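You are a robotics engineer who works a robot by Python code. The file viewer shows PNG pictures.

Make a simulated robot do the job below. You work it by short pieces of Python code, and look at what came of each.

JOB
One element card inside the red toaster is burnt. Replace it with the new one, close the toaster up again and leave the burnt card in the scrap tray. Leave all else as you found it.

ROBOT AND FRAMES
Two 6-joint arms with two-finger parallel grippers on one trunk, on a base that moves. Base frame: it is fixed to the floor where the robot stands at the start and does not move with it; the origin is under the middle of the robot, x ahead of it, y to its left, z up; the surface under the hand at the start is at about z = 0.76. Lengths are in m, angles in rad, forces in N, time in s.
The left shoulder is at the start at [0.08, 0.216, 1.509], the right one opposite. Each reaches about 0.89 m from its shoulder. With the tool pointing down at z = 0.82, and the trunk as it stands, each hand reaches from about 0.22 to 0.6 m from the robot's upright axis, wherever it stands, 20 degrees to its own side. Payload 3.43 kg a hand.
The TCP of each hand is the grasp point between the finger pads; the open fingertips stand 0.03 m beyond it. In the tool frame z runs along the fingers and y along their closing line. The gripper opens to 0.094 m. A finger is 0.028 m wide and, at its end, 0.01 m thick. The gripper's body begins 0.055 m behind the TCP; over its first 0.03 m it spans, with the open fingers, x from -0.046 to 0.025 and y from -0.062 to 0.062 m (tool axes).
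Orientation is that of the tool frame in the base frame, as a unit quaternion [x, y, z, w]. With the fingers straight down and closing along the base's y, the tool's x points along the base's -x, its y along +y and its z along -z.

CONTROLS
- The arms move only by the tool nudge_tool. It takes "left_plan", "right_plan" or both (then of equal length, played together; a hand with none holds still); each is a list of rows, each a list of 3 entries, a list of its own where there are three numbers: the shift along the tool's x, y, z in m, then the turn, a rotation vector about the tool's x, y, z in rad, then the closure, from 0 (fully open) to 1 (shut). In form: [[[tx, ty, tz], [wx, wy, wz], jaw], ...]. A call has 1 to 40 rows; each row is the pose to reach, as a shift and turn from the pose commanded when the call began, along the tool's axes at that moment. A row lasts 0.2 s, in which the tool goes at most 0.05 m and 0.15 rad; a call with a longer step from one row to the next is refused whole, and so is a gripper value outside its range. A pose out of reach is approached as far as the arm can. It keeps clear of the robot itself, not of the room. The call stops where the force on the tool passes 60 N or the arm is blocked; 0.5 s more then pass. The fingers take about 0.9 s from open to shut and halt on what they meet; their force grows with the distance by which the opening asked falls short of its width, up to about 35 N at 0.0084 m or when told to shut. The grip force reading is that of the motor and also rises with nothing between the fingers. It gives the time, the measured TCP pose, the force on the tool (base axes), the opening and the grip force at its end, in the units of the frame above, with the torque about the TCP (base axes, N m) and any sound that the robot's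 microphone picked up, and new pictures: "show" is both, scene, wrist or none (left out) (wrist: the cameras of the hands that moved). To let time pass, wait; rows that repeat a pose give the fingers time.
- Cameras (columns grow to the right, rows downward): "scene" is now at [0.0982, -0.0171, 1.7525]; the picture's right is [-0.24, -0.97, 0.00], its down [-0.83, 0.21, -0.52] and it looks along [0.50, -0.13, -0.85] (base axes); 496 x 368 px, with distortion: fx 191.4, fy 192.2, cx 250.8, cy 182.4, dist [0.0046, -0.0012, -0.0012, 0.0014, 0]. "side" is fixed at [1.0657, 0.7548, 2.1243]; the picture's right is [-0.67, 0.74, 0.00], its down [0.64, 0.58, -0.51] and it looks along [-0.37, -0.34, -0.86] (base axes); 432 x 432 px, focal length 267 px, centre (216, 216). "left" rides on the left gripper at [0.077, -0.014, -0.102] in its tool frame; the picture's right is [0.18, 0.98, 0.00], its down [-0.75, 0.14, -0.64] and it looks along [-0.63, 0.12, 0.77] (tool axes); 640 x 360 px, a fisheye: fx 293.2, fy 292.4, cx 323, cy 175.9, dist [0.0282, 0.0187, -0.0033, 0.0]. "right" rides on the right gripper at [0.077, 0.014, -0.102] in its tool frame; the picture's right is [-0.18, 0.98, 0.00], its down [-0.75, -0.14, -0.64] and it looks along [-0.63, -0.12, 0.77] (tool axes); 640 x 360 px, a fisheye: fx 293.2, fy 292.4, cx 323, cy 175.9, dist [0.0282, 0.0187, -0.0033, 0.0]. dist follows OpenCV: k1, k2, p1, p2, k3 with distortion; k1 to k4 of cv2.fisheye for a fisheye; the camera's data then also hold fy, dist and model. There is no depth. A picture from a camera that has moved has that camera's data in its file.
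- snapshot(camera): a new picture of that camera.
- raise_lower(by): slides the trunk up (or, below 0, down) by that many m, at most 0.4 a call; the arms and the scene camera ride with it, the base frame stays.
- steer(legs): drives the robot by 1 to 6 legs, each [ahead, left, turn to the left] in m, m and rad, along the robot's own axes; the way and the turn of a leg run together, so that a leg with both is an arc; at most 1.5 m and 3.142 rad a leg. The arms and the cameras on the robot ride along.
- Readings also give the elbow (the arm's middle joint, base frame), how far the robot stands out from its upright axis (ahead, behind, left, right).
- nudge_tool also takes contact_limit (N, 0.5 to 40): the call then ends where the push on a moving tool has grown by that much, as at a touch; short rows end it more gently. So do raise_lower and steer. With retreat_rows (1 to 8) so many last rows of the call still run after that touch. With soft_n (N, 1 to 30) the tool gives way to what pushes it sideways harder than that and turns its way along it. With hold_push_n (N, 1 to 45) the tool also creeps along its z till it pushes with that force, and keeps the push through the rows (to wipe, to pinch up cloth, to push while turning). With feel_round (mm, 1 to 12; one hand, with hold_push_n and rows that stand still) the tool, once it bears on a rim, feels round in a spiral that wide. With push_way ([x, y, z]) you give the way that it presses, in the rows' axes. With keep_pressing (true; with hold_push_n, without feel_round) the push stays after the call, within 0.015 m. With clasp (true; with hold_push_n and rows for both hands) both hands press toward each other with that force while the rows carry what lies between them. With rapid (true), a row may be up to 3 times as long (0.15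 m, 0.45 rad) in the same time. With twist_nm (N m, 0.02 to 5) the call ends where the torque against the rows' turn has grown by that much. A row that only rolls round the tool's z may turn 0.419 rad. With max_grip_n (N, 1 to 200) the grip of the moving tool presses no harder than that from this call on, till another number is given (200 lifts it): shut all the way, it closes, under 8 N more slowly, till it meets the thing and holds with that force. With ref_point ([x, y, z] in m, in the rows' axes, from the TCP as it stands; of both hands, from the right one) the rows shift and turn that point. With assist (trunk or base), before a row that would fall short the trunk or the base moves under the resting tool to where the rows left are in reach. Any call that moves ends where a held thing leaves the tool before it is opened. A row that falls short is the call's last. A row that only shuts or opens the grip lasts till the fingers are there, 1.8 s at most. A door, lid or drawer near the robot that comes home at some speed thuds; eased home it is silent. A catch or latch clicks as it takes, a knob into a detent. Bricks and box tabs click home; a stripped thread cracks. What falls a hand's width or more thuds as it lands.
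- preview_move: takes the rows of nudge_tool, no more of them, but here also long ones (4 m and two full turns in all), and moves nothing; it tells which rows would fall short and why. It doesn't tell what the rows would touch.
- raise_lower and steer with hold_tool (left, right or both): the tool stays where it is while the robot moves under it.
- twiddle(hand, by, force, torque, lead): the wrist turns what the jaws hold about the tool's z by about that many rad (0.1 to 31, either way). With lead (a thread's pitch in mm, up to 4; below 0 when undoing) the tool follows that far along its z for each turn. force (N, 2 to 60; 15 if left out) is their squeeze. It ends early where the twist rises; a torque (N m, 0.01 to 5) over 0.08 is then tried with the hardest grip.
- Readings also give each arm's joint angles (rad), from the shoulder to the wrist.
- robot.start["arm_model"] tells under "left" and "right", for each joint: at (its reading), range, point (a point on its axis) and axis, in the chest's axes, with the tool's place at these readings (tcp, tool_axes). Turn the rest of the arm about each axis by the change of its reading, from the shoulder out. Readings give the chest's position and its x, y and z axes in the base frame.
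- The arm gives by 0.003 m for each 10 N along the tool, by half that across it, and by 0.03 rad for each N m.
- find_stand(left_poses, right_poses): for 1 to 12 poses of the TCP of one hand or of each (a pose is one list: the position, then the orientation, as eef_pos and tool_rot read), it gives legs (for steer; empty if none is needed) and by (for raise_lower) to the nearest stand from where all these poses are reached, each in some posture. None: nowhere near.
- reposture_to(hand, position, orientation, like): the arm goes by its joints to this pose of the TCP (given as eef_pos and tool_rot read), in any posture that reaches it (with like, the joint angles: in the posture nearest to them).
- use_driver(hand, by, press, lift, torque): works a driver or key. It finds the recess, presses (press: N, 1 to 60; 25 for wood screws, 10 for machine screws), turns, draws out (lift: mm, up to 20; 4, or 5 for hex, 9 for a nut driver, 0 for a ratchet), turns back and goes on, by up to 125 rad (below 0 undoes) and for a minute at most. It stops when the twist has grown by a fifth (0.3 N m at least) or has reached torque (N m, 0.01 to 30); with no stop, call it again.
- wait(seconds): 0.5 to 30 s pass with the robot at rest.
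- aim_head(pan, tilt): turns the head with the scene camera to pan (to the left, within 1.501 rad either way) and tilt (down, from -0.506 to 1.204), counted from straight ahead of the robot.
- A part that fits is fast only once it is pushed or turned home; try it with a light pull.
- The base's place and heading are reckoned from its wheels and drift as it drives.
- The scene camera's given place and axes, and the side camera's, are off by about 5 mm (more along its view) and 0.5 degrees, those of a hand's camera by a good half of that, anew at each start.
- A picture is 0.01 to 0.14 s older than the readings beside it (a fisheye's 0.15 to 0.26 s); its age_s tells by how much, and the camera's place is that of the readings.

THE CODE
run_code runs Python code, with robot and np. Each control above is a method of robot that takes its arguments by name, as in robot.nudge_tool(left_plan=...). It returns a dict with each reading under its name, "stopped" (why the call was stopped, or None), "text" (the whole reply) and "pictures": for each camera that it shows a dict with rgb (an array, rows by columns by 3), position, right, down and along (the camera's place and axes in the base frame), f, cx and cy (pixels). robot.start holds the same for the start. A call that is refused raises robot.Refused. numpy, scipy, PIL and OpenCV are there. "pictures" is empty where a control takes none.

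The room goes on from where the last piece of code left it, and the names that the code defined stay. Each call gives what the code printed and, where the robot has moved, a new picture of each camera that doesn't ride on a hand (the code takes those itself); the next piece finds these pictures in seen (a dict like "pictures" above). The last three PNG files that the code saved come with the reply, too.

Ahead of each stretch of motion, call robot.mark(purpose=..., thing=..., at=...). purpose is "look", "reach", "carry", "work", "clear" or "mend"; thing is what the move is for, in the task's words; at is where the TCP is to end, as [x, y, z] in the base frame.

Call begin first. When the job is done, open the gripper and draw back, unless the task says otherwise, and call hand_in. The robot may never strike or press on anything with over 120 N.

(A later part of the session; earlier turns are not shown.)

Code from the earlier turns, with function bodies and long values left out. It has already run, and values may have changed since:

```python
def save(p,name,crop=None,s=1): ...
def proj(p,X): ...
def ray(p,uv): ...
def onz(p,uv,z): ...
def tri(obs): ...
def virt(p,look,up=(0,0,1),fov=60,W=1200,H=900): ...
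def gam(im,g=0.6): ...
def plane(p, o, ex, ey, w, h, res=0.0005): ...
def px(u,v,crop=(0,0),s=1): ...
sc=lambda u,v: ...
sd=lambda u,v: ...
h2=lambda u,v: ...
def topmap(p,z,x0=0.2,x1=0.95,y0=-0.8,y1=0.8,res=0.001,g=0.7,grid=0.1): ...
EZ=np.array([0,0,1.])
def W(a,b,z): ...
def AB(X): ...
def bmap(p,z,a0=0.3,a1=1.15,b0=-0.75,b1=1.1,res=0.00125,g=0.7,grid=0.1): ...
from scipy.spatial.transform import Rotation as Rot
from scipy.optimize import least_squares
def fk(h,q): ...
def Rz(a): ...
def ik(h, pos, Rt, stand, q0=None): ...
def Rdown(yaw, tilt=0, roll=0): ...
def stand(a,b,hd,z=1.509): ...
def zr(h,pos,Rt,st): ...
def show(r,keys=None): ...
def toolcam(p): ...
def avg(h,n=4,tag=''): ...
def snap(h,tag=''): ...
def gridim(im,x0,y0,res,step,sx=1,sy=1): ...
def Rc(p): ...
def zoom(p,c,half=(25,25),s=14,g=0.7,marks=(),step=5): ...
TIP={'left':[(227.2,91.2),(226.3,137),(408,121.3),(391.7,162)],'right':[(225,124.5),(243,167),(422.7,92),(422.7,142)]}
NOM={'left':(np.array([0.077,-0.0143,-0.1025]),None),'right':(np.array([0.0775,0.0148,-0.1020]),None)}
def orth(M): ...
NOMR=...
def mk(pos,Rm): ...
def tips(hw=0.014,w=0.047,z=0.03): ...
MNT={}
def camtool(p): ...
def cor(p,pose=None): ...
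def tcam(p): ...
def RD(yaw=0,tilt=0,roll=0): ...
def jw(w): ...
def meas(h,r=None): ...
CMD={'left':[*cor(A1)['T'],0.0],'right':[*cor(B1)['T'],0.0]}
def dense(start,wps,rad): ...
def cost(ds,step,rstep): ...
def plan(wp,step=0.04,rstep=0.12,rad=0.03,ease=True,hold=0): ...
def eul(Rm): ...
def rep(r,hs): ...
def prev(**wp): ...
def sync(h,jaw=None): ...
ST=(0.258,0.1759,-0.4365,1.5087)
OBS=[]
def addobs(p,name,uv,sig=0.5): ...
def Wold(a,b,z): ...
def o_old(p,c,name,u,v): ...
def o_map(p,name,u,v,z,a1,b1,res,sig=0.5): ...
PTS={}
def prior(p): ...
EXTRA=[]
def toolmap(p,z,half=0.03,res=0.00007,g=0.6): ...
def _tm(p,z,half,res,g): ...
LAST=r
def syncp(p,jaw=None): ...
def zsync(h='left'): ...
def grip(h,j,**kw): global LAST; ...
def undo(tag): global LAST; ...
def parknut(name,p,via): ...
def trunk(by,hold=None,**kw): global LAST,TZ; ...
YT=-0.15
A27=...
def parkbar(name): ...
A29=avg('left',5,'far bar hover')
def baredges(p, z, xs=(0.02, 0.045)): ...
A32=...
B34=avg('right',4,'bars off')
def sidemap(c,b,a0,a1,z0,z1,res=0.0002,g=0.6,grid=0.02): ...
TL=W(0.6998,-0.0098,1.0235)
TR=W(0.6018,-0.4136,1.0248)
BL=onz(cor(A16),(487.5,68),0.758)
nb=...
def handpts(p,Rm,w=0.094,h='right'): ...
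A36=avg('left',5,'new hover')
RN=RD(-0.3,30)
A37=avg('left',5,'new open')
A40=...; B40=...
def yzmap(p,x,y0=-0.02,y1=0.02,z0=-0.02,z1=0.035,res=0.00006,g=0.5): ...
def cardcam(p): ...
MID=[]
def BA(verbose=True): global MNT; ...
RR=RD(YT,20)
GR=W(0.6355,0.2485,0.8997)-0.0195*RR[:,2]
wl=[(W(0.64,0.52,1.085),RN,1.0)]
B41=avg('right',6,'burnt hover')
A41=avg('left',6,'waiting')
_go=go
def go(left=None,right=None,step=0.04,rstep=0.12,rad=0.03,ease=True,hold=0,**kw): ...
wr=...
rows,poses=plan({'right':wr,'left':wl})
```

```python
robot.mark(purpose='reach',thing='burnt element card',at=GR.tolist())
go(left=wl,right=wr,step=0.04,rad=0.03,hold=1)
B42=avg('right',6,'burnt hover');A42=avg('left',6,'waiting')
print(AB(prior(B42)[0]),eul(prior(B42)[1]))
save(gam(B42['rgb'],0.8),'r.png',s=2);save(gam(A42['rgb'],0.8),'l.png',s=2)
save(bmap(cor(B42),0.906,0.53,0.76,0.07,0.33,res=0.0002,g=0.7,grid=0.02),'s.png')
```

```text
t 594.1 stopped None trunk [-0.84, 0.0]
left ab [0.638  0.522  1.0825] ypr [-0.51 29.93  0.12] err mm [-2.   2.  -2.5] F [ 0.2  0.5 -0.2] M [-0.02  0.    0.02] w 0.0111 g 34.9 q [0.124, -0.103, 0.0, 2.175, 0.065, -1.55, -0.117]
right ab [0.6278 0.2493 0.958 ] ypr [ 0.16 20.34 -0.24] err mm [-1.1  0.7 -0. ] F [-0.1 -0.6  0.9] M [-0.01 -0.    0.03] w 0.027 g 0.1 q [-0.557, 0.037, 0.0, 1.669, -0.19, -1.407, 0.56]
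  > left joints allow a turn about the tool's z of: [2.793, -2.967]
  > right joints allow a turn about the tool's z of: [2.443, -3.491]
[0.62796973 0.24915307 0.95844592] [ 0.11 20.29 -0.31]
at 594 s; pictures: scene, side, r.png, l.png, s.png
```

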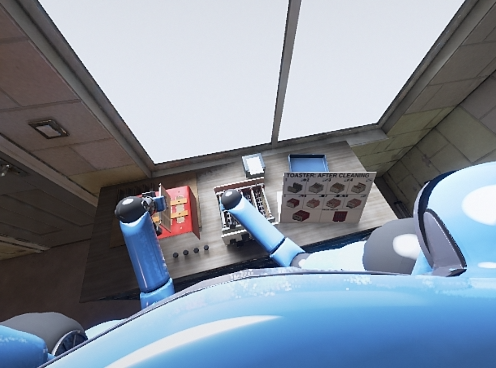

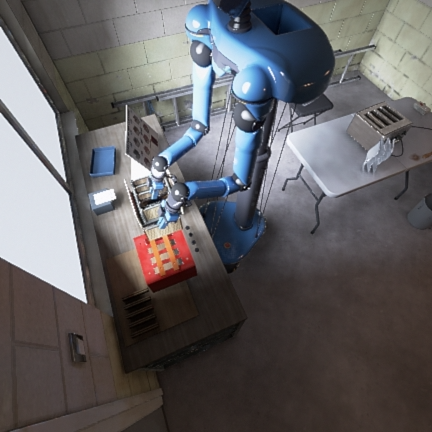

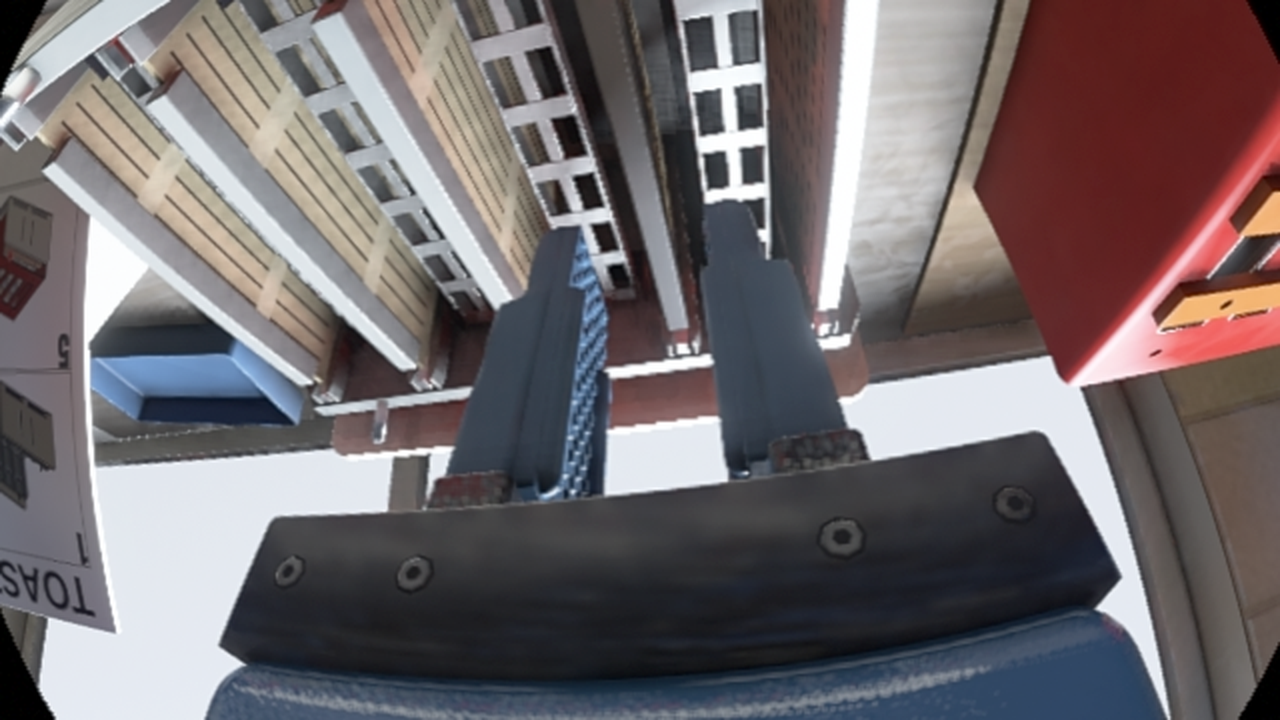

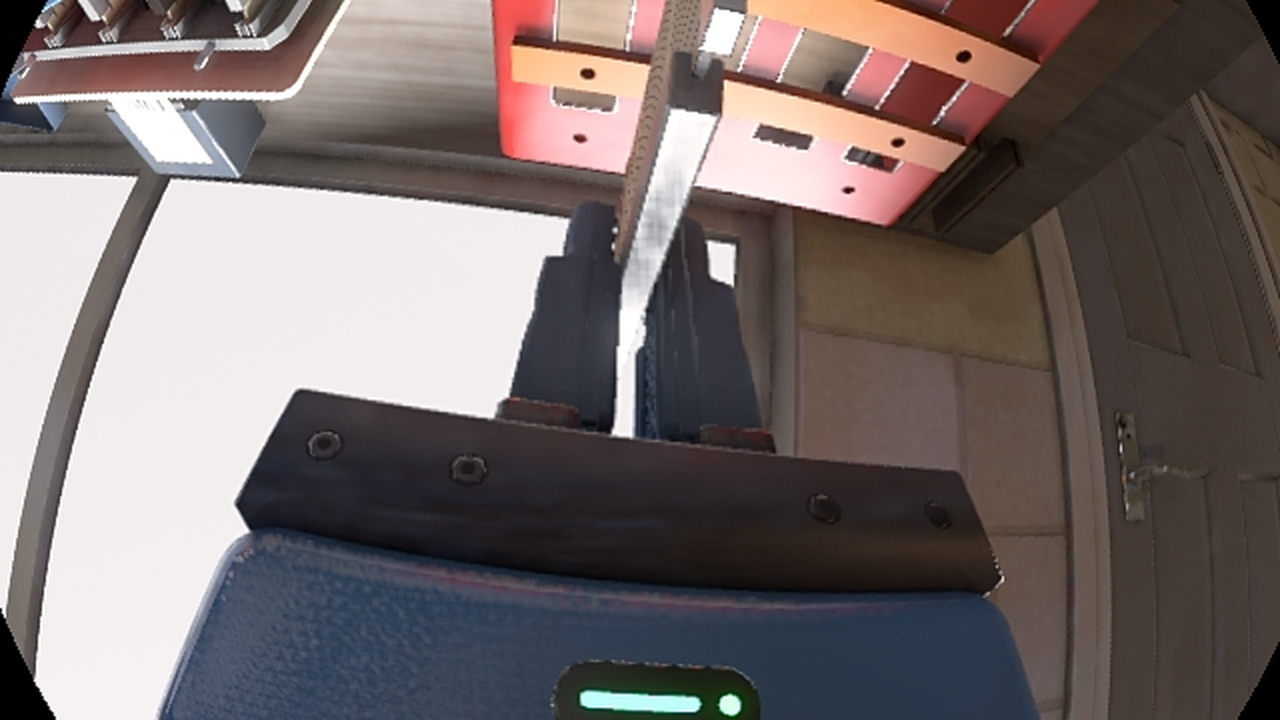

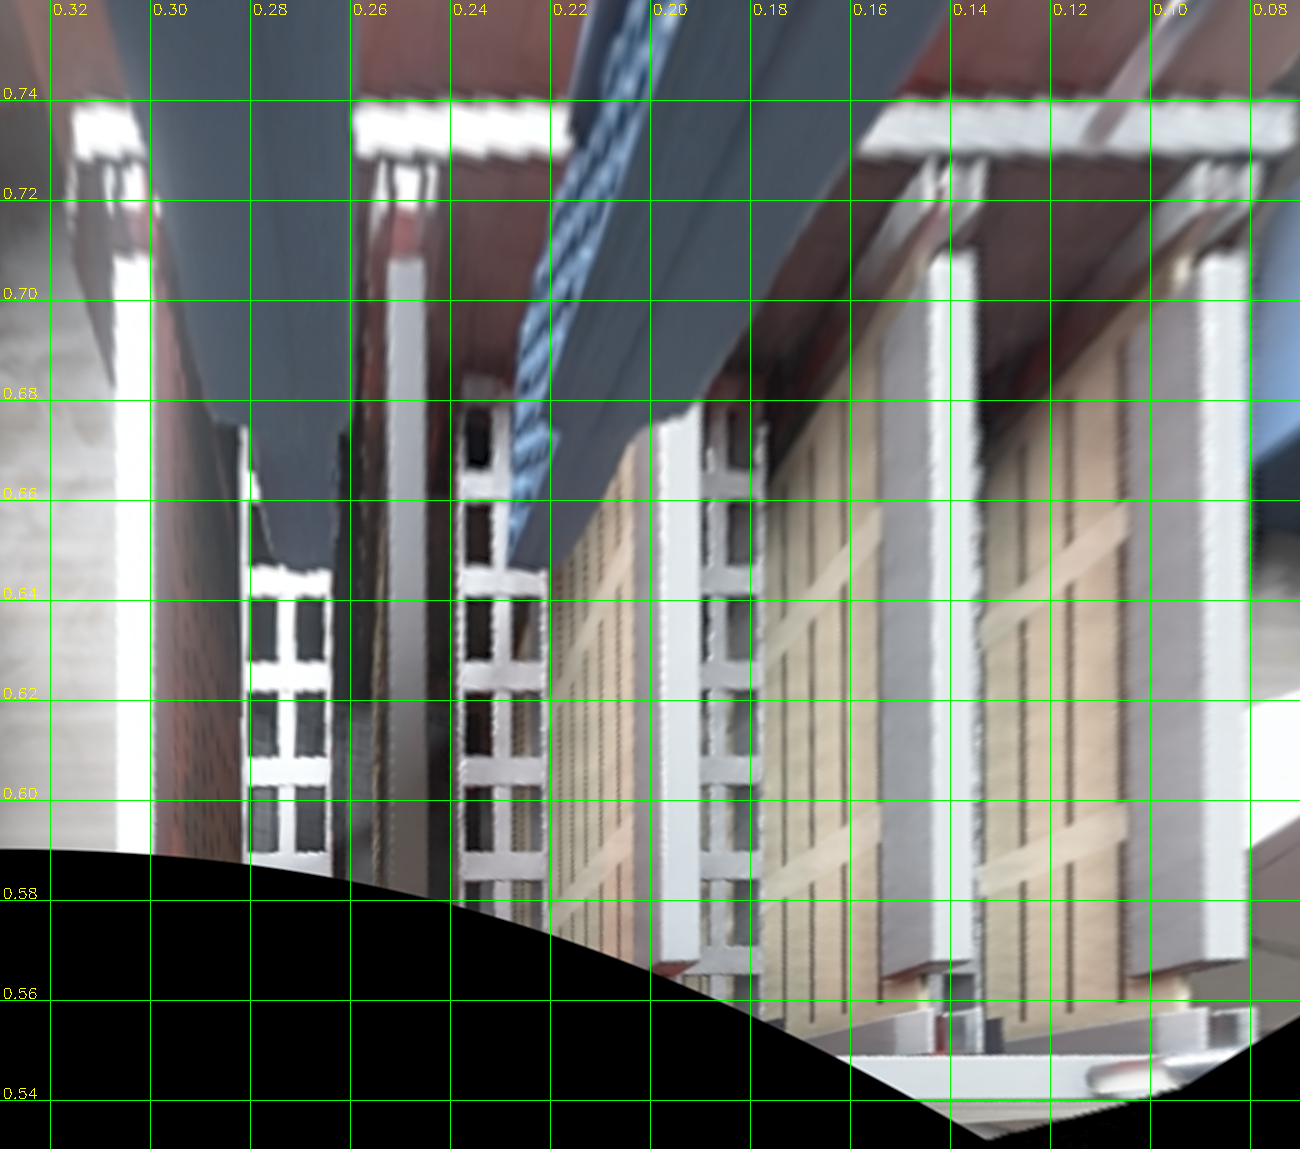

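```python
syncp(B42)
GR=W(0.6368,0.2487,0.9005)-0.0205*RR[:,2];print(AB(GR))
go(right=[(GR,RR,jw(0.02))],step=0.016,hold=1)
B43=avg('right',4,'burnt open')
if np.linalg.norm(LAST['right_ft_force'])<3:
    grip('right',1.0)
    B44=avg('right',5,'burnt gripped');print(AB(prior(B44)[0]),eul(prior(B44)[1]))
    if np.linalg.norm(LAST['right_ft_force'])<8:
        robot.mark(purpose='work',thing='burnt element card out of the toaster',at=(GR+[0,0,0.15]).tolist())
        r=go(right=[(GR+[0,0,0.025],RR,1.0)],step=0.003,ease=False,contact_limit=12,hold=2)
        B45=avg('right',5,'burnt 25')
        save(B44,'l.png',s=2);save(B45,'r.png',s=2)
```

```text
[0.62978861 0.24871836 0.9197637 ]
t 595.1 stopped None trunk [-0.84, 0.0]
right ab [0.6304 0.2476 0.9198] ypr [ 0.05 19.72 -0.12] err mm [ 0.6 -1.1  0. ] F [-0.   0.5 -0.5] M [ 0.    0.01 -0.02] w 0.0209 g 0.1 q [-0.55, 0.051, 0.0, 1.531, -0.188, -1.292, 0.576]
  > right joints allow a turn about the tool's z of: [2.269, -3.491]
t 595.9 stopped None trunk [-0.84, 0.0]
right ab [0.6306 0.2475 0.9197] ypr [-0.17 19.99  0.33] err mm [ 0.8 -1.2 -0.1] F [0.2 0.1 0.4] M [ 0.   -0.01  0.01] w 0.0066 g 35.4 q [-0.546, 0.047, 0.0, 1.534, -0.18, -1.283, 0.574]
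  > right joints allow a turn about the tool's z of: [2.269, -3.491]
[0.63009533 0.24820636 0.91893577] [-0.18 19.94  0.32]
t 598.3 stopped None trunk [-0.84, 0.0]
right ab [0.6303 0.2485 0.9436] ypr [-0.17 19.99  0.33] err mm [ 0.6 -0.2 -1.2] F [-0.4 -0.7  0. ] M [0.02 0.01 0.04] w 0.0066 g 34.7 q [-0.545, 0.042, 0.0, 1.62, -0.176, -1.361, 0.559]
  > right joints allow a turn about the tool's z of: [2.443, -3.491]
at 598 s; pictures: scene, side, l.png, r.png
```

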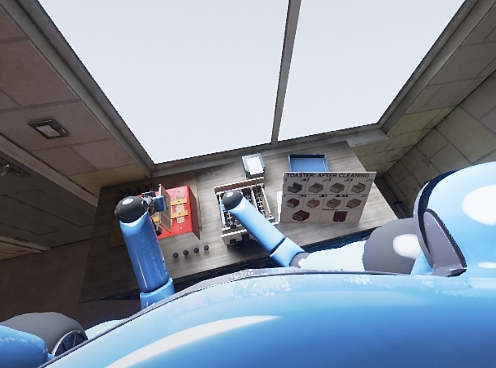

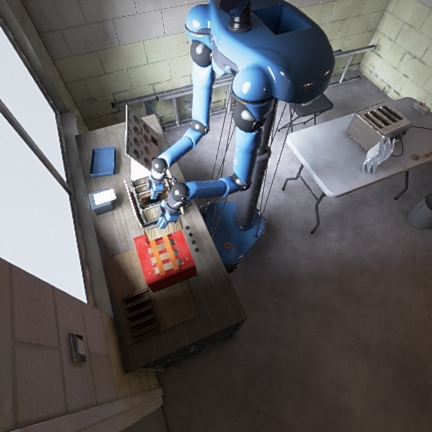

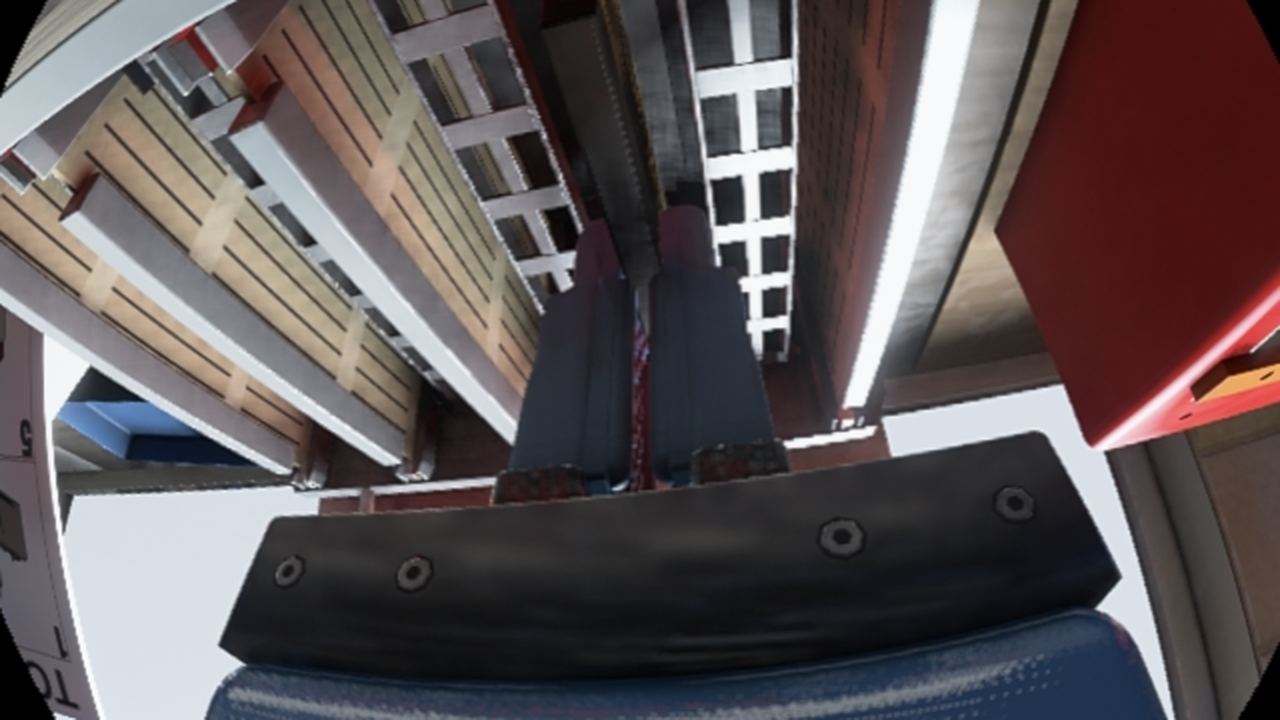

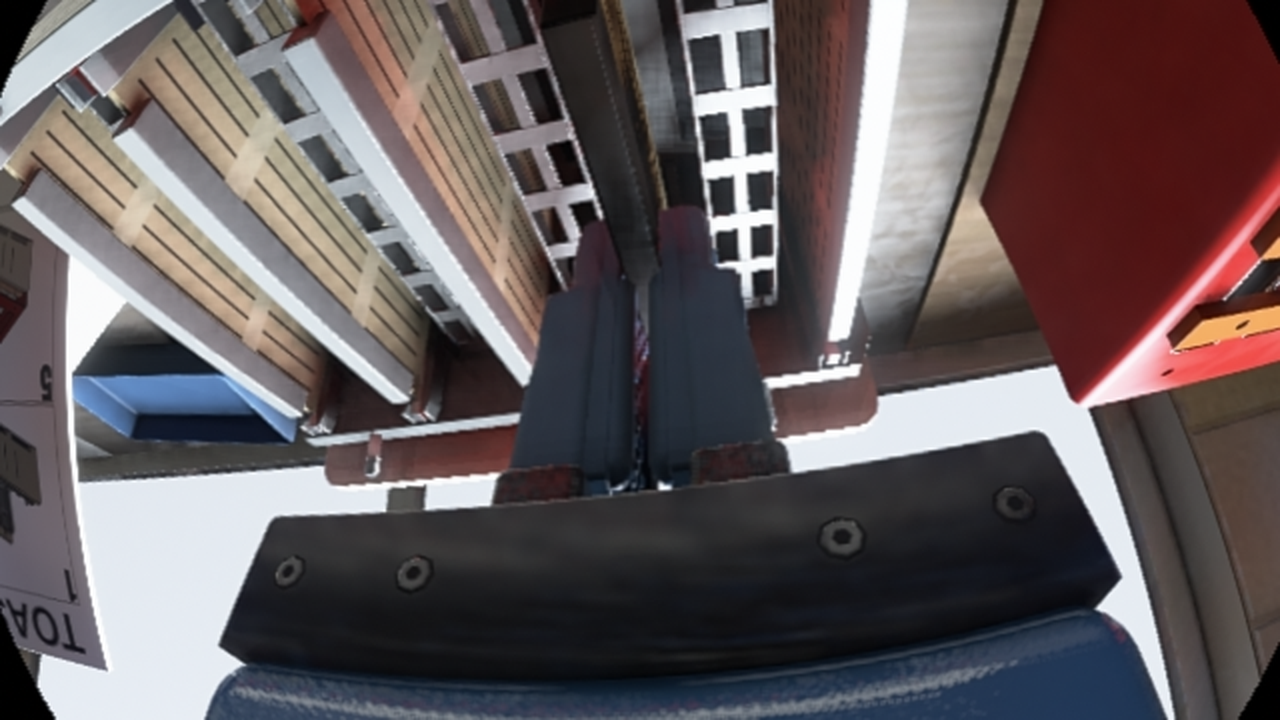

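```python
ims=[bmap(cor(p),0.9065,0.53,0.58,0.12,0.27,res=0.0001,g=1.0,grid=0.01) for p in(A29,A32,B44)]
save(np.vstack(ims),'l.png')
def virtz(p,X,fov=14,Wd=700): return gam(virt(cor(p),X,fov=fov,W=Wd,H=Wd)['rgb'],0.9)
save(np.hstack([virtz(A32,W(0.552,0.1945,0.90)),virtz(B44,W(0.552,0.1405,0.90),20),virtz(A42,W(0.72,0.3025,0.90),10)]),'r.png')
# burnt card in the right tool frame
TB=prior(B44);CARD0=np.array([W(0.6365+x,0.2485,z) for x in(-0.087,0.087) for z in(0.793,0.907)]);CARDR=(CARD0-TB[0])@TB[1];print(np.round(CARDR,3))
tg=[W(0.552,0.2485,0.907),W(0.72,0.2485,0.907)]
for pos,y,t in [((0.47,-0.15,1.08),20,35),((0.47,-0.14,1.08),30,30),((0.48,-0.12,1.07),30,22),((0.48,-0.10,1.06),35,18),((0.50,-0.10,1.07),45,20),((0.47,-0.12,1.05),50,15)]:
    Rm=RD(y,t);p=W(*pos);q,e,pts=ik('right',p,Rm,ST);c=mk(p+Rm@MNT['right'][0],Rm@MNT['right'][1]);Cp=p+CARDR@Rm.T
    print(pos,y,t,np.round(q[[0,1,3,5]],2),round(e,4),np.round(proj(c,tg)).tolist(),'board',round(((Cp-[0,0,0.085]-TL)@nb).min(),3),'card',np.round([AB(x) for x in Cp[[0,2]]],3).tolist())
```

```text
[[ 0.119 -0.     0.091]
 [ 0.08   0.    -0.016]
 [-0.045 -0.     0.15 ]
 [-0.084  0.     0.043]]
(0.47, -0.15, 1.08) 20 35 [ 1.11 -0.19  2.2  -1.87] 0.0 [[563.0, 66.0], [495.0, 114.0]] board 0.014 card [[0.428, -0.166, 0.937], [0.586, -0.108, 0.983]]
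(0.47, -0.14, 1.08) 30 30 [ 1.04 -0.15  2.19 -1.98] 0.0 [[523.0, 102.0], [455.0, 147.0]] board 0.028 card [[0.421, -0.169, 0.942], [0.569, -0.083, 0.972]]
(0.48, -0.12, 1.07) 30 22 [ 0.88 -0.17  2.22 -1.96] 0.0 [[527.0, 129.0], [458.0, 180.0]] board 0.022 card [[0.414, -0.158, 0.941], [0.565, -0.071, 0.948]]
(0.48, -0.1, 1.06) 35 18 [ 0.79 -0.19  2.23 -1.96] 0.0 [[508.0, 155.0], [435.0, 205.0]] board 0.028 card [[0.411, -0.149, 0.937], [0.553, -0.049, 0.931]]
(0.5, -0.1, 1.07) 45 20 [ 0.76 -0.12  2.18 -2.01] 0.0039 [[480.0, 155.0], [403.0, 198.0]] board 0.026 card [[0.443, -0.157, 0.944], [0.566, -0.034, 0.944]]
(0.47, -0.12, 1.05) 50 15 [ 0.82 -0.15  2.15 -2.01] 0.0054 [[459.0, 203.0], [383.0, 240.0]] board 0.045 card [[0.412, -0.19, 0.931], [0.523, -0.057, 0.916]]
at 598 s; pictures: l.png
```

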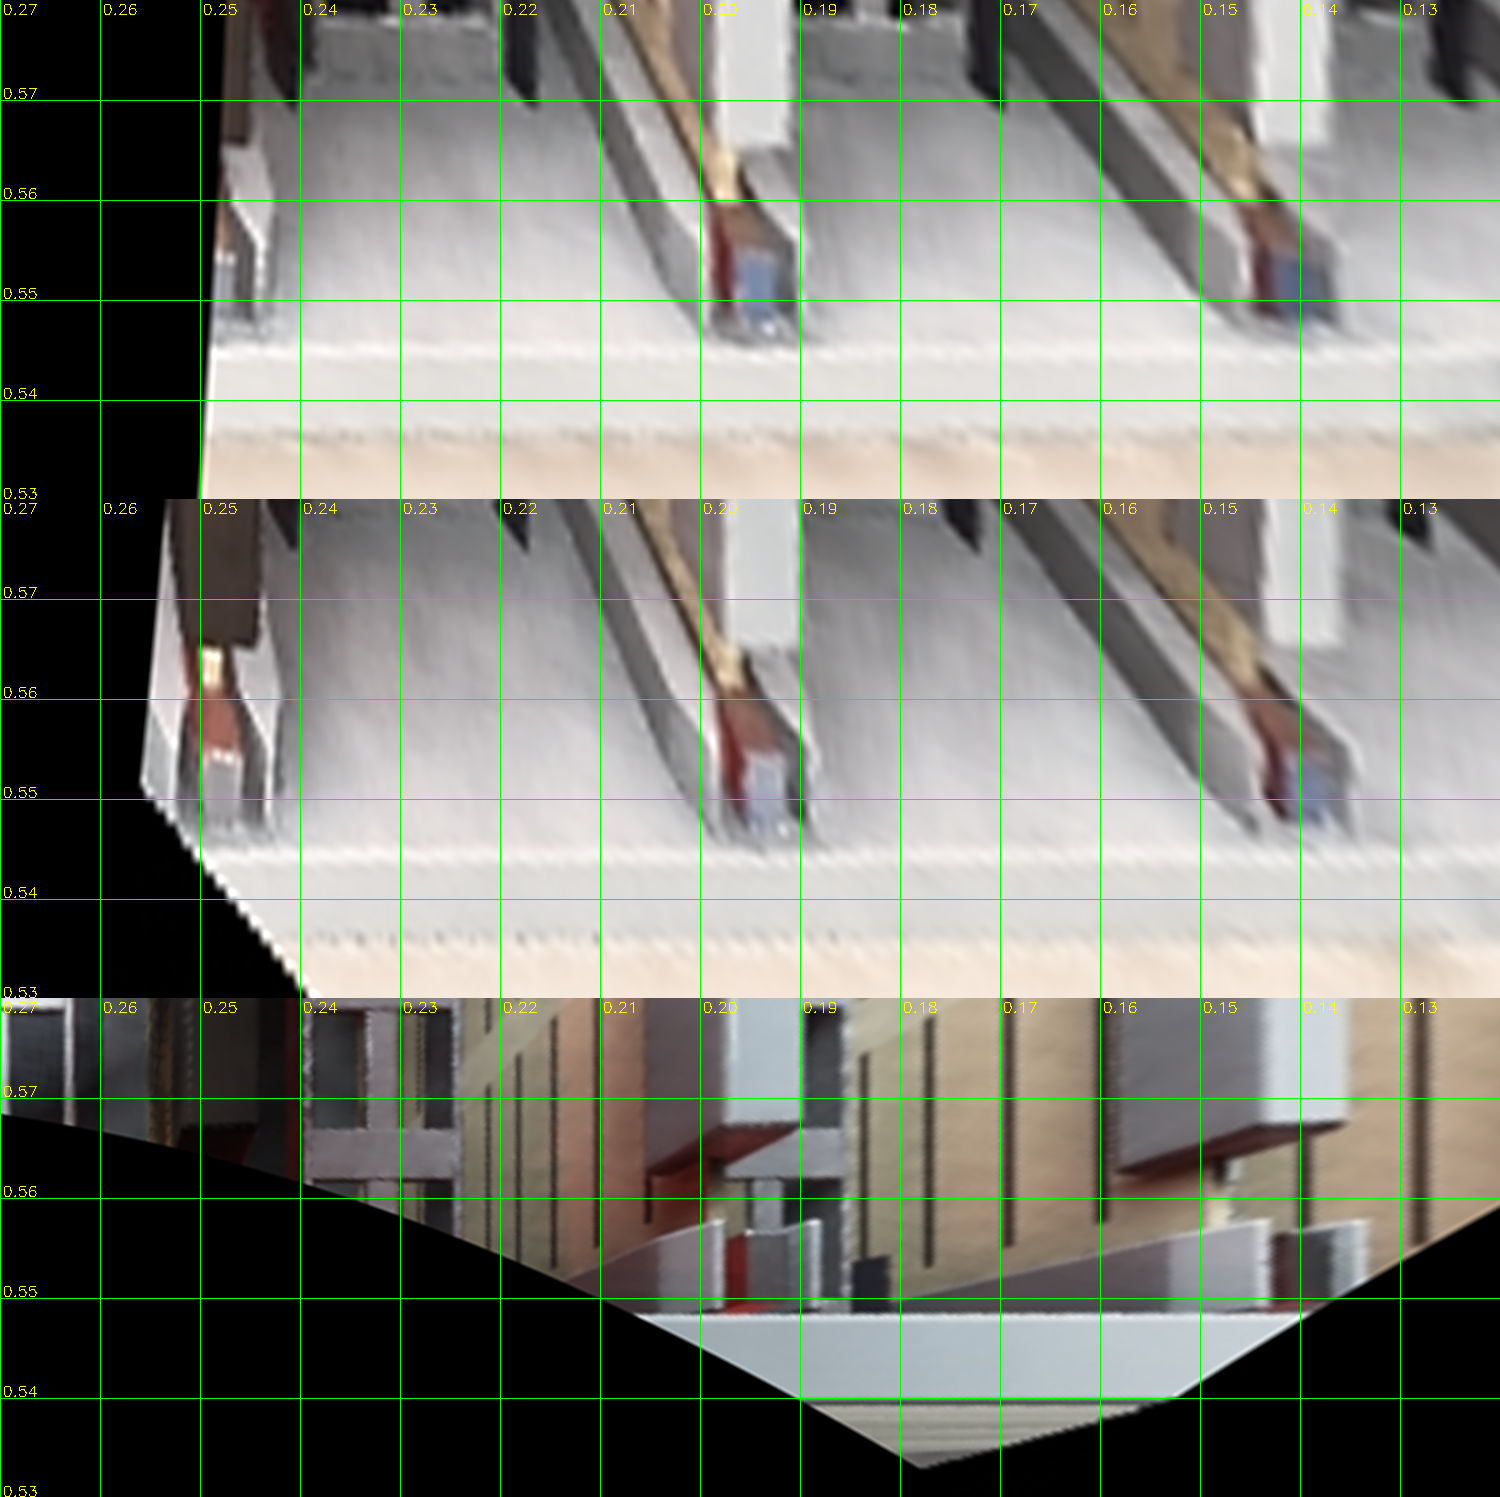

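```python
BR_=BL+(TR-TL);BU=(TL-BL);BV=(TR-TL)
_g=np.array([BL+u*BU+v*BV for u in np.linspace(0,1,60) for v in np.linspace(0,1,80)])
from scipy.spatial import cKDTree
BT=cKDTree(_g)
CARDS=np.array([CARDR[0]*(1-u)*(1-v)+CARDR[1]*(1-u)*v+CARDR[2]*u*(1-v)+CARDR[3]*u*v for u in np.linspace(0,1,12) for v in np.linspace(0,1,9)])
def chk(poses):
    for p,Rm,j in poses:
        q,e,_=ik('right',p,Rm,ST);Cp=p+CARDS@Rm.T;Hp=np.vstack([handpts(p,Rm,0.01),Cp]);ab=np.array([AB(x) for x in Cp]);m=(ab[:,0]>0.49)&(ab[:,1]>0.055)
        print(np.round(AB(p),3),np.round(q[[0,1,3,5]],2),round(e,4),'board',round(BT.query(Hp)[0].min(),3),'over toaster',round(ab[m,2].min(),3) if m.any() else None)
a0,b0,_=AB(GR)
IDLE=(W(0.47,-0.14,1.075),RD(30,31))
wr=[(W(a0,b0,1.075),RR,1.0),(W(0.605,0.12,1.08),RD(18,20),1.0),(W(0.565,-0.015,1.075),RD(38,22),1.0),(W(0.52,-0.10,1.075),RD(36,27),1.0),(*IDLE,1.0)]
rows,poses=plan({'right':wr},step=0.035,rad=0.015);chk(poses['right'])
print(robot.preview_move(right_plan=rows['right'])['text'])
```

```text
[0.63  0.249 0.964] [-0.55  0.05  1.66 -1.41] 0.0 board 0.198 over toaster 0.838
[0.63  0.249 0.997] [-0.55  0.06  1.75 -1.51] 0.0 board 0.206 over toaster 0.871
[0.63  0.249 1.03 ] [-0.55  0.08  1.84 -1.61] 0.0 board 0.215 over toaster 0.904
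[0.63  0.248 1.064] [-0.55  0.1   1.92 -1.72] 0.0 board 0.228 over toaster 0.938
[0.625 0.222 1.076] [-0.48  0.06  2.01 -1.75] 0.0 board 0.214 over toaster 0.95
[0.618 0.189 1.077] [-0.39  0.01  2.08 -1.74] 0.0 board 0.189 over toaster 0.951
[0.612 0.156 1.079] [-0.28 -0.04  2.13 -1.74] 0.0 board 0.158 over toaster 0.953
[0.605 0.123 1.08 ] [-0.16 -0.07  2.17 -1.75] 0.0 board 0.129 over toaster 0.954
[0.596 0.091 1.079] [-0.04 -0.11  2.2  -1.76] 0.0 board 0.103 over toaster 0.952
[0.587 0.059 1.078] [ 0.1  -0.13  2.22 -1.77] 0.0 board 0.081 over toaster 0.952
[0.577 0.027 1.077] [ 0.23 -0.14  2.22 -1.8 ] 0.0 board 0.062 over toaster 0.952
[ 0.568 -0.005  1.075] [ 0.37 -0.13  2.2  -1.85] 0.0 board 0.047 over toaster None
[ 0.554 -0.035  1.075] [ 0.5  -0.13  2.2  -1.87] 0.0 board 0.035 over toaster None
[ 0.539 -0.065  1.075] [ 0.63 -0.13  2.19 -1.89] 0.0 board 0.035 over toaster None
[ 0.523 -0.094  1.075] [ 0.77 -0.13  2.18 -1.92] 0.0 board 0.041 over toaster None
[ 0.498 -0.117  1.075] [ 0.9  -0.14  2.18 -1.94] 0.0 board 0.053 over toaster None
[ 0.479 -0.133  1.075] [ 1.01 -0.15  2.18 -1.95] 0.0 board 0.063 over toaster None
[ 0.47  -0.14   1.075] [ 1.05 -0.15  2.18 -1.96] 0.0 board 0.068 over toaster None
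every row is in reach
at 598 s; pictures: scene, side
```

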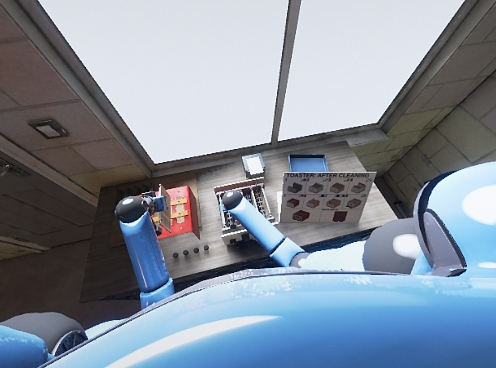

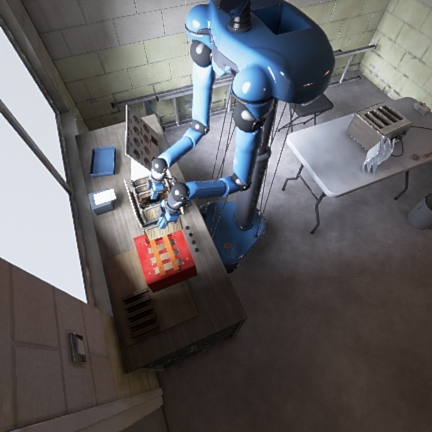

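```python
robot.mark(purpose='carry',thing='burnt element card aside',at=IDLE[0].tolist())
go(right=wr,step=0.026,rad=0.015)
B46=avg('right',6,'slot empty')
save(gam(B46['rgb'],0.8),'r.png',s=2)
save(np.hstack([zoom(A36,(345,25),(25,25),14,g=0.5),zoom(A37,(355,32),(25,32),11,g=0.5)[:700]]),'l.png')
save(np.hstack([zoom(A36,(304,155),(12,12),28,g=0.5),zoom(A37,(301,195),(12,12),28,g=0.5)]),'s.png')
```

```text
t 603.4 stopped None trunk [-0.84, 0.0]
right ab [ 0.4703 -0.1409  1.0738] ypr [29.72 30.78  0.13] err mm [ 0.3 -0.9 -1.2] F [-0.9  0.1 -0.4] M [-0.02  0.04  0.02] w 0.0066 g 34.6 q [1.065, -0.152, 0.0, 2.183, 0.59, -1.97, -1.333]
  > right joints allow a turn about the tool's z of: [4.189, -1.571]
at 603 s; pictures: scene, side, r.png, l.png, s.png
```

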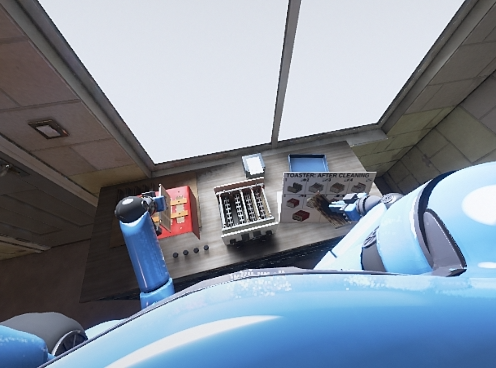

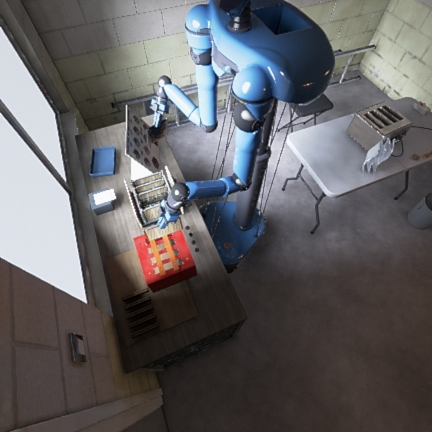

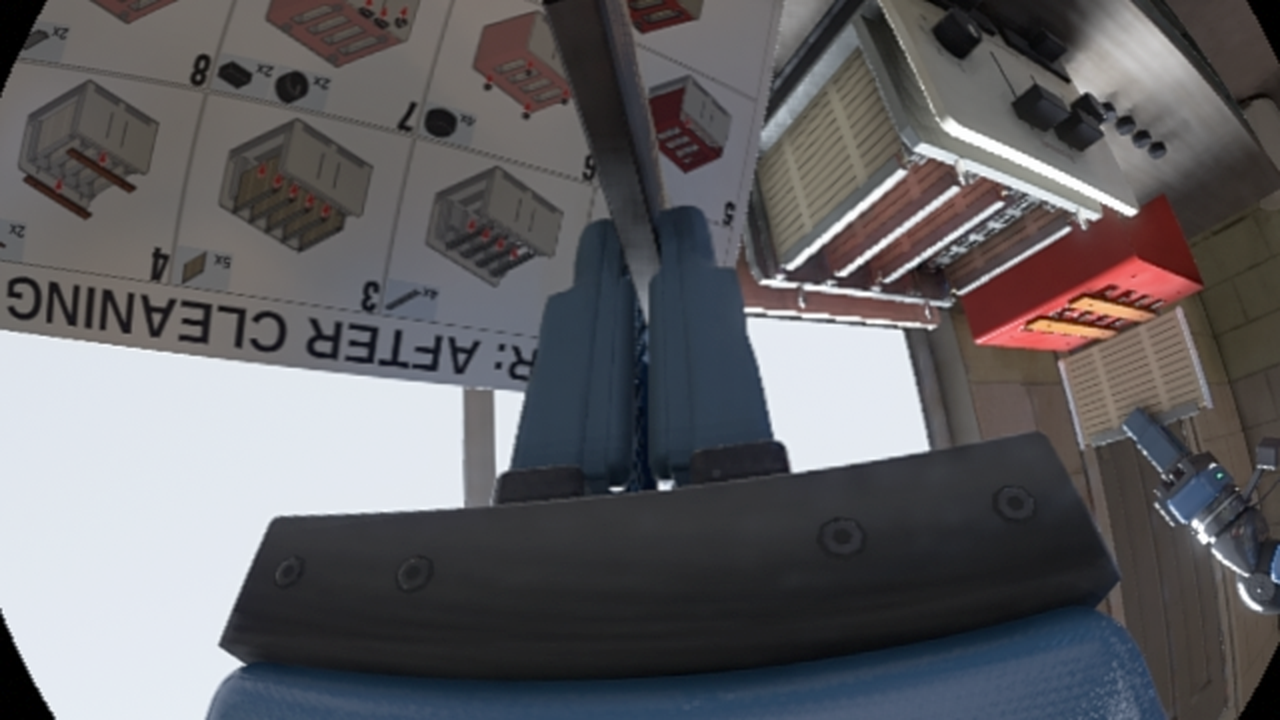

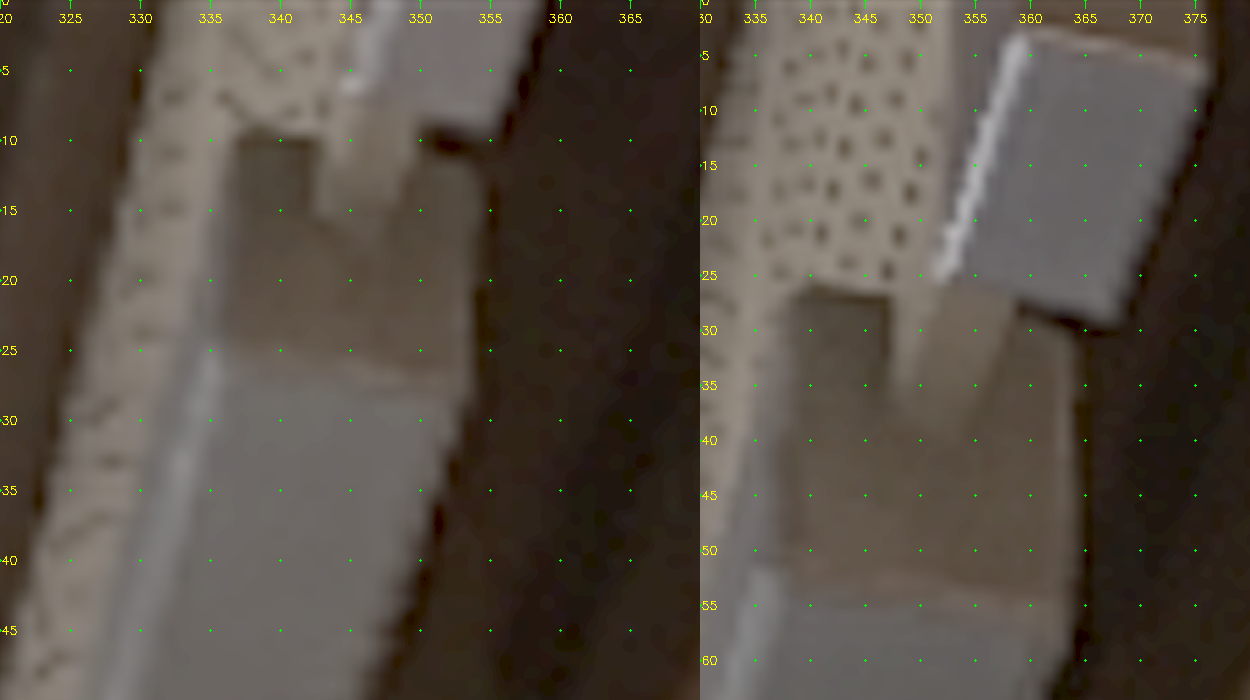

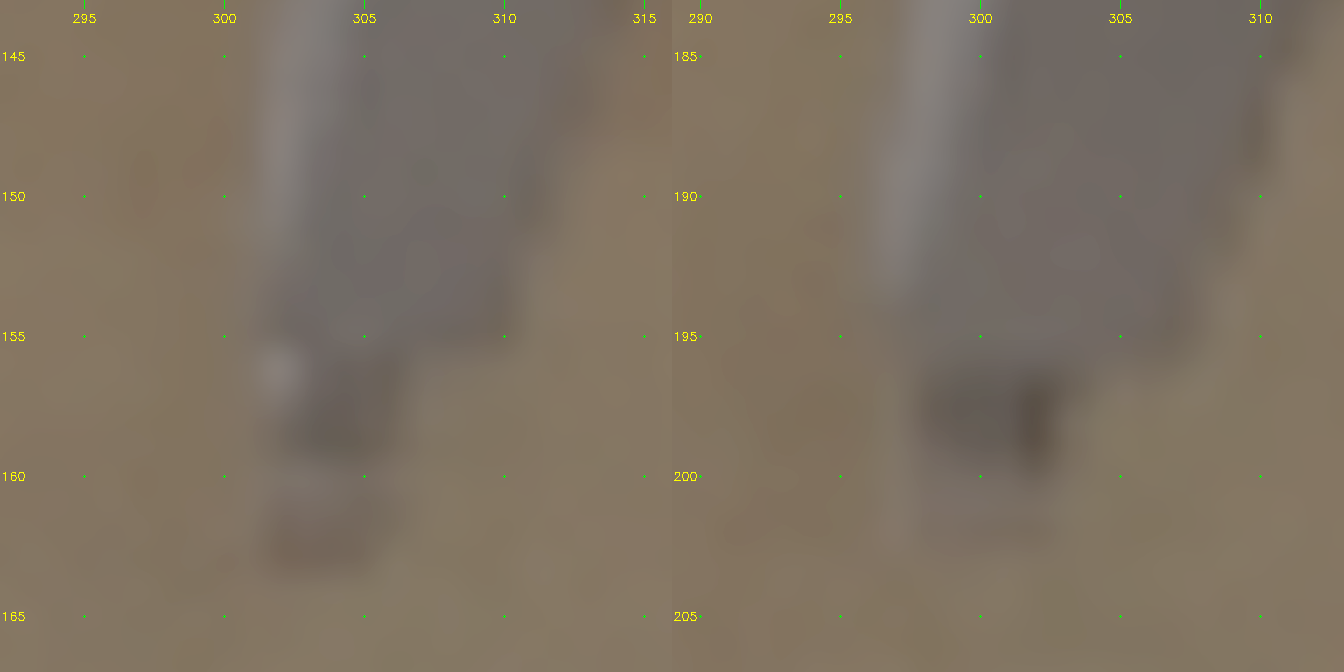

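```python
for n,uv in[('ns',(349.5,54.2)),('nf',(302,195.8)),('np',(359.5,27.3)),('npo',(367,4.5)),('nfp',(300,202.5))]: addobs(A37,n,uv,0.6)
for n,uv in[('ns',(344.3,26.8)),('nf',(306,155.5)),('np',(350,7.8)),('nfp',(303.5,163.4))]: addobs(A36,n,uv,0.6)
PTS.update(ns=W(0.819,0.817,0.88),nf=W(0.959,0.817,0.88),np=W(0.809,0.817,0.88),npo=W(0.802,0.817,0.88),nfp=W(0.976,0.817,0.88))
EXTRA.append(lambda P:[(P[k][2]-P['ns'][2])/0.0003 for k in('nf','np','npo','nfp')]+[(np.linalg.norm(P['ns']-P['nf'])-0.140)/0.0006,(np.linalg.norm(P['npo']-P['ns'])-np.linalg.norm(P['nfp']-P['nf']))/0.0005])
BA(verbose=['n','F'])
t,Rt=A37['pose'];print(AB(t),eul(Rt))
ctop=0.5*(PTS['ns']+PTS['nf']);print(AB(ctop),AB(ctop-t))
# card frame in the left tool (closing centred it on y=0)
CT=Rt.T@(ctop-t);CT[1]=0;CUP=Rt.T@EZ;CUP[1]=0;CUP/=np.linalg.norm(CUP);print(CT,CUP,np.degrees(np.arctan2(-CUP[0],-CUP[2])))
TILT=np.degrees(np.arctan2(-CUP[0],-CUP[2]))
RI=RD(YT,TILT)
def slotpose(ztop,da=0,db=0): return W(0.6358+da,0.2486+db,ztop)-RI@CT
print(AB(slotpose(0.9065)))
syncp(A42)
robot.mark(purpose='carry',thing='new element card into its slot',at=slotpose(0.9065).tolist())
go(left=[(slotpose(1.062),RI,1.0),(slotpose(1.033),RI,1.0)],step=0.035,rad=0.012,hold=1)
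A47=avg('left',6,'over slot');B47=avg('right',6,'over slot')
print(AB(prior(A47)[0]),eul(prior(A47)[1]))
save(A47,'l.png',s=2);save(B47,'r.png',crop=(400,50,640,250),s=5)
```

```text
mount [ 1.   3.1 -0.6 -3.4  0.5 -2.5 -0.1 -5.4 -3.  11.3 -1.9  1.  -2.6 -0.3] rms 0.33
FL [0.7283 0.2752 0.9351] [0.5 0.4 0.7]
FR [0.7281 0.114  0.9351] [0.5 0.8 0.7]
nf [0.9576 0.8168 0.881 ] [1.4 0.7 1. ]
nfp [0.9752 0.8167 0.8812] [1.7 0.9 1. ]
np [0.8074 0.8167 0.8811] [1.1 0.5 1.1]
npo [0.8002 0.8167 0.8811] [1.  0.5 1.1]
ns [0.8177 0.8166 0.8811] [1.2 0.6 1.1]
[0.87867924 0.81583719 0.88846984] [-0.26 29.59 -0.1 ]
[0.8876559  0.81670229 0.88107688] [ 0.00897665  0.0008651  -0.00739296]
[-0.00415267  0.          0.01085754] [-0.49372791  0.         -0.86961644] 29.585902322709565
[0.62682813 0.24862349 0.9138916 ]
t 606.3 stopped None trunk [-0.84, 0.0]
left ab [0.6256 0.2469 1.0405] ypr [-0.14 29.63  0.2 ] err mm [-1.3 -1.7  0.1] F [ 0.3 -0.5  0.1] M [-0.01 -0.    0.  ] w 0.0111 g 34.8 q [-0.702, 0.058, 0.0, 1.861, -0.326, -1.513, 0.651]
  > left joints allow a turn about the tool's z of: [3.665, -2.269]
[0.6262856  0.24638831 1.04118736] [-0.05 29.58  0.1 ]
at 606 s; pictures: scene, side, l.png, r.png
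```

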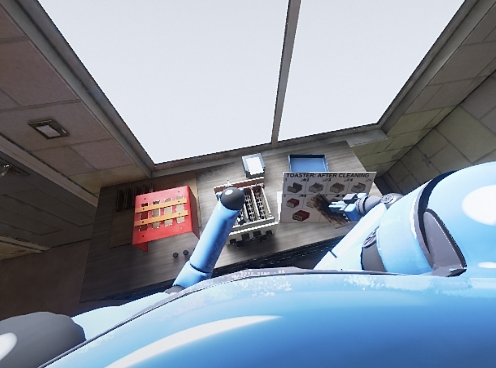

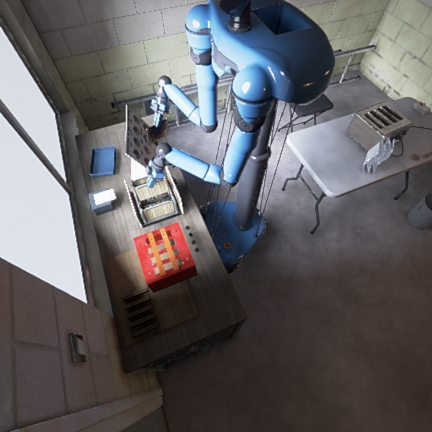

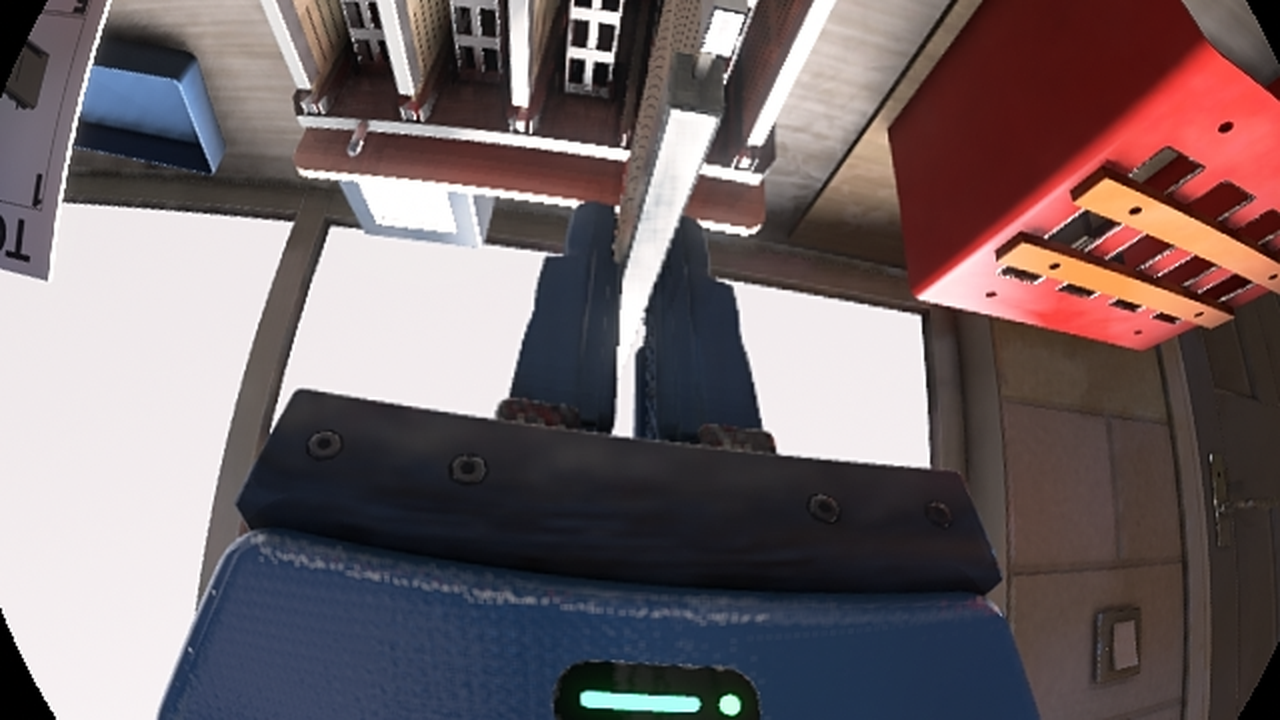

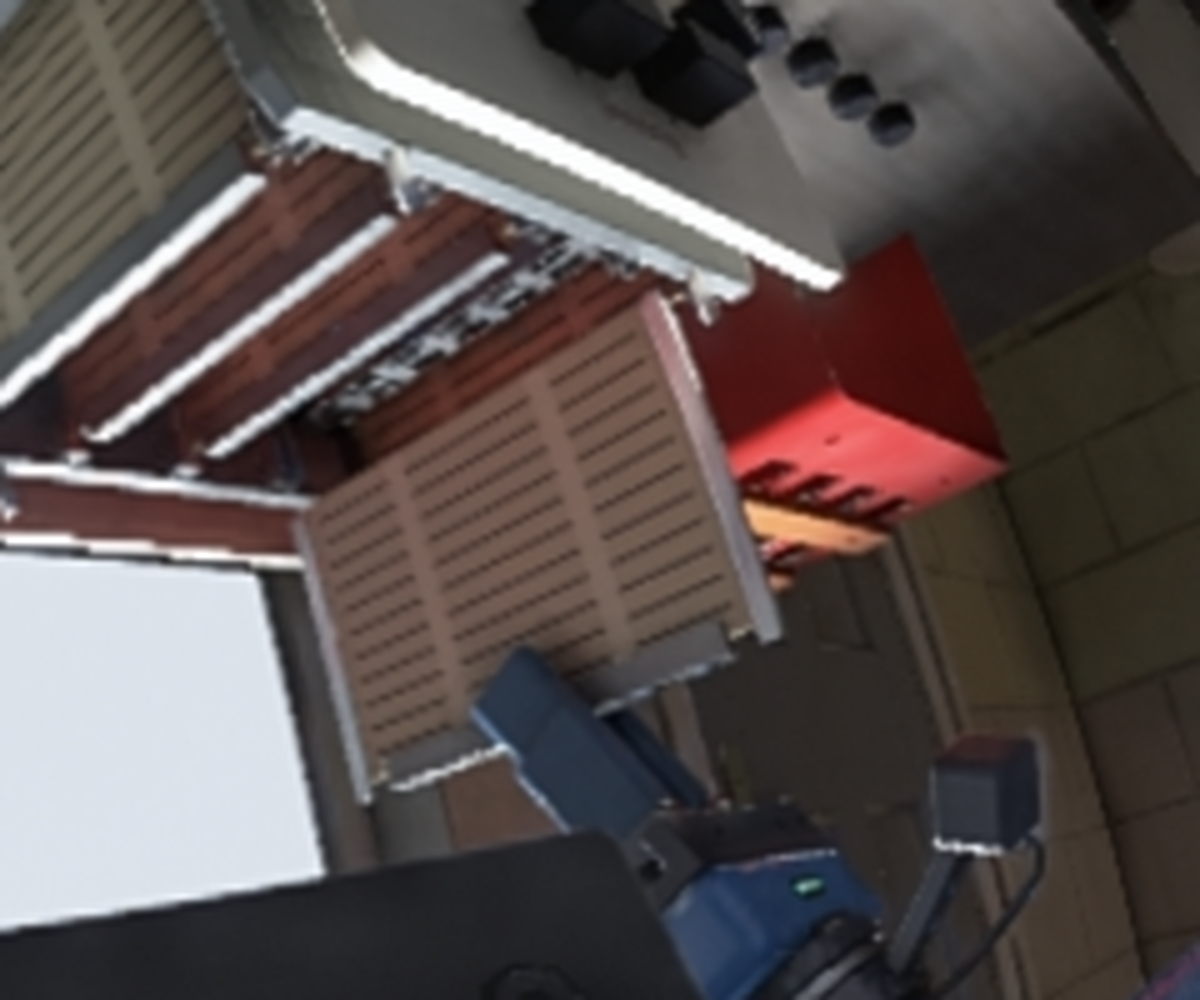

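```python
save(np.vstack([bmap(cor(A47),0.907,0.64,0.76,0.12,0.33,res=0.00015,g=0.7,grid=0.01)[:700],bmap(cor(A47),0.920,0.64,0.76,0.12,0.33,res=0.00015,g=0.7,grid=0.01)[:700]]),'l.png')
save(sidemap(cor(B47),0.2465,0.51,0.76,0.88,1.06,res=0.00018,g=0.7,grid=0.01),'r.png')
save(bmap(cor(B47),0.907,0.52,0.76,0.06,0.33,res=0.0002,g=0.8,grid=0.01),'s.png')
print(AB(cor(A47)['position']),AB(cor(B47)['position']))
```

```text
[0.50756845 0.23511664 1.09235492] [ 0.36994334 -0.18468     1.11388373]
at 606 s; pictures: l.png, r.png, s.png
```

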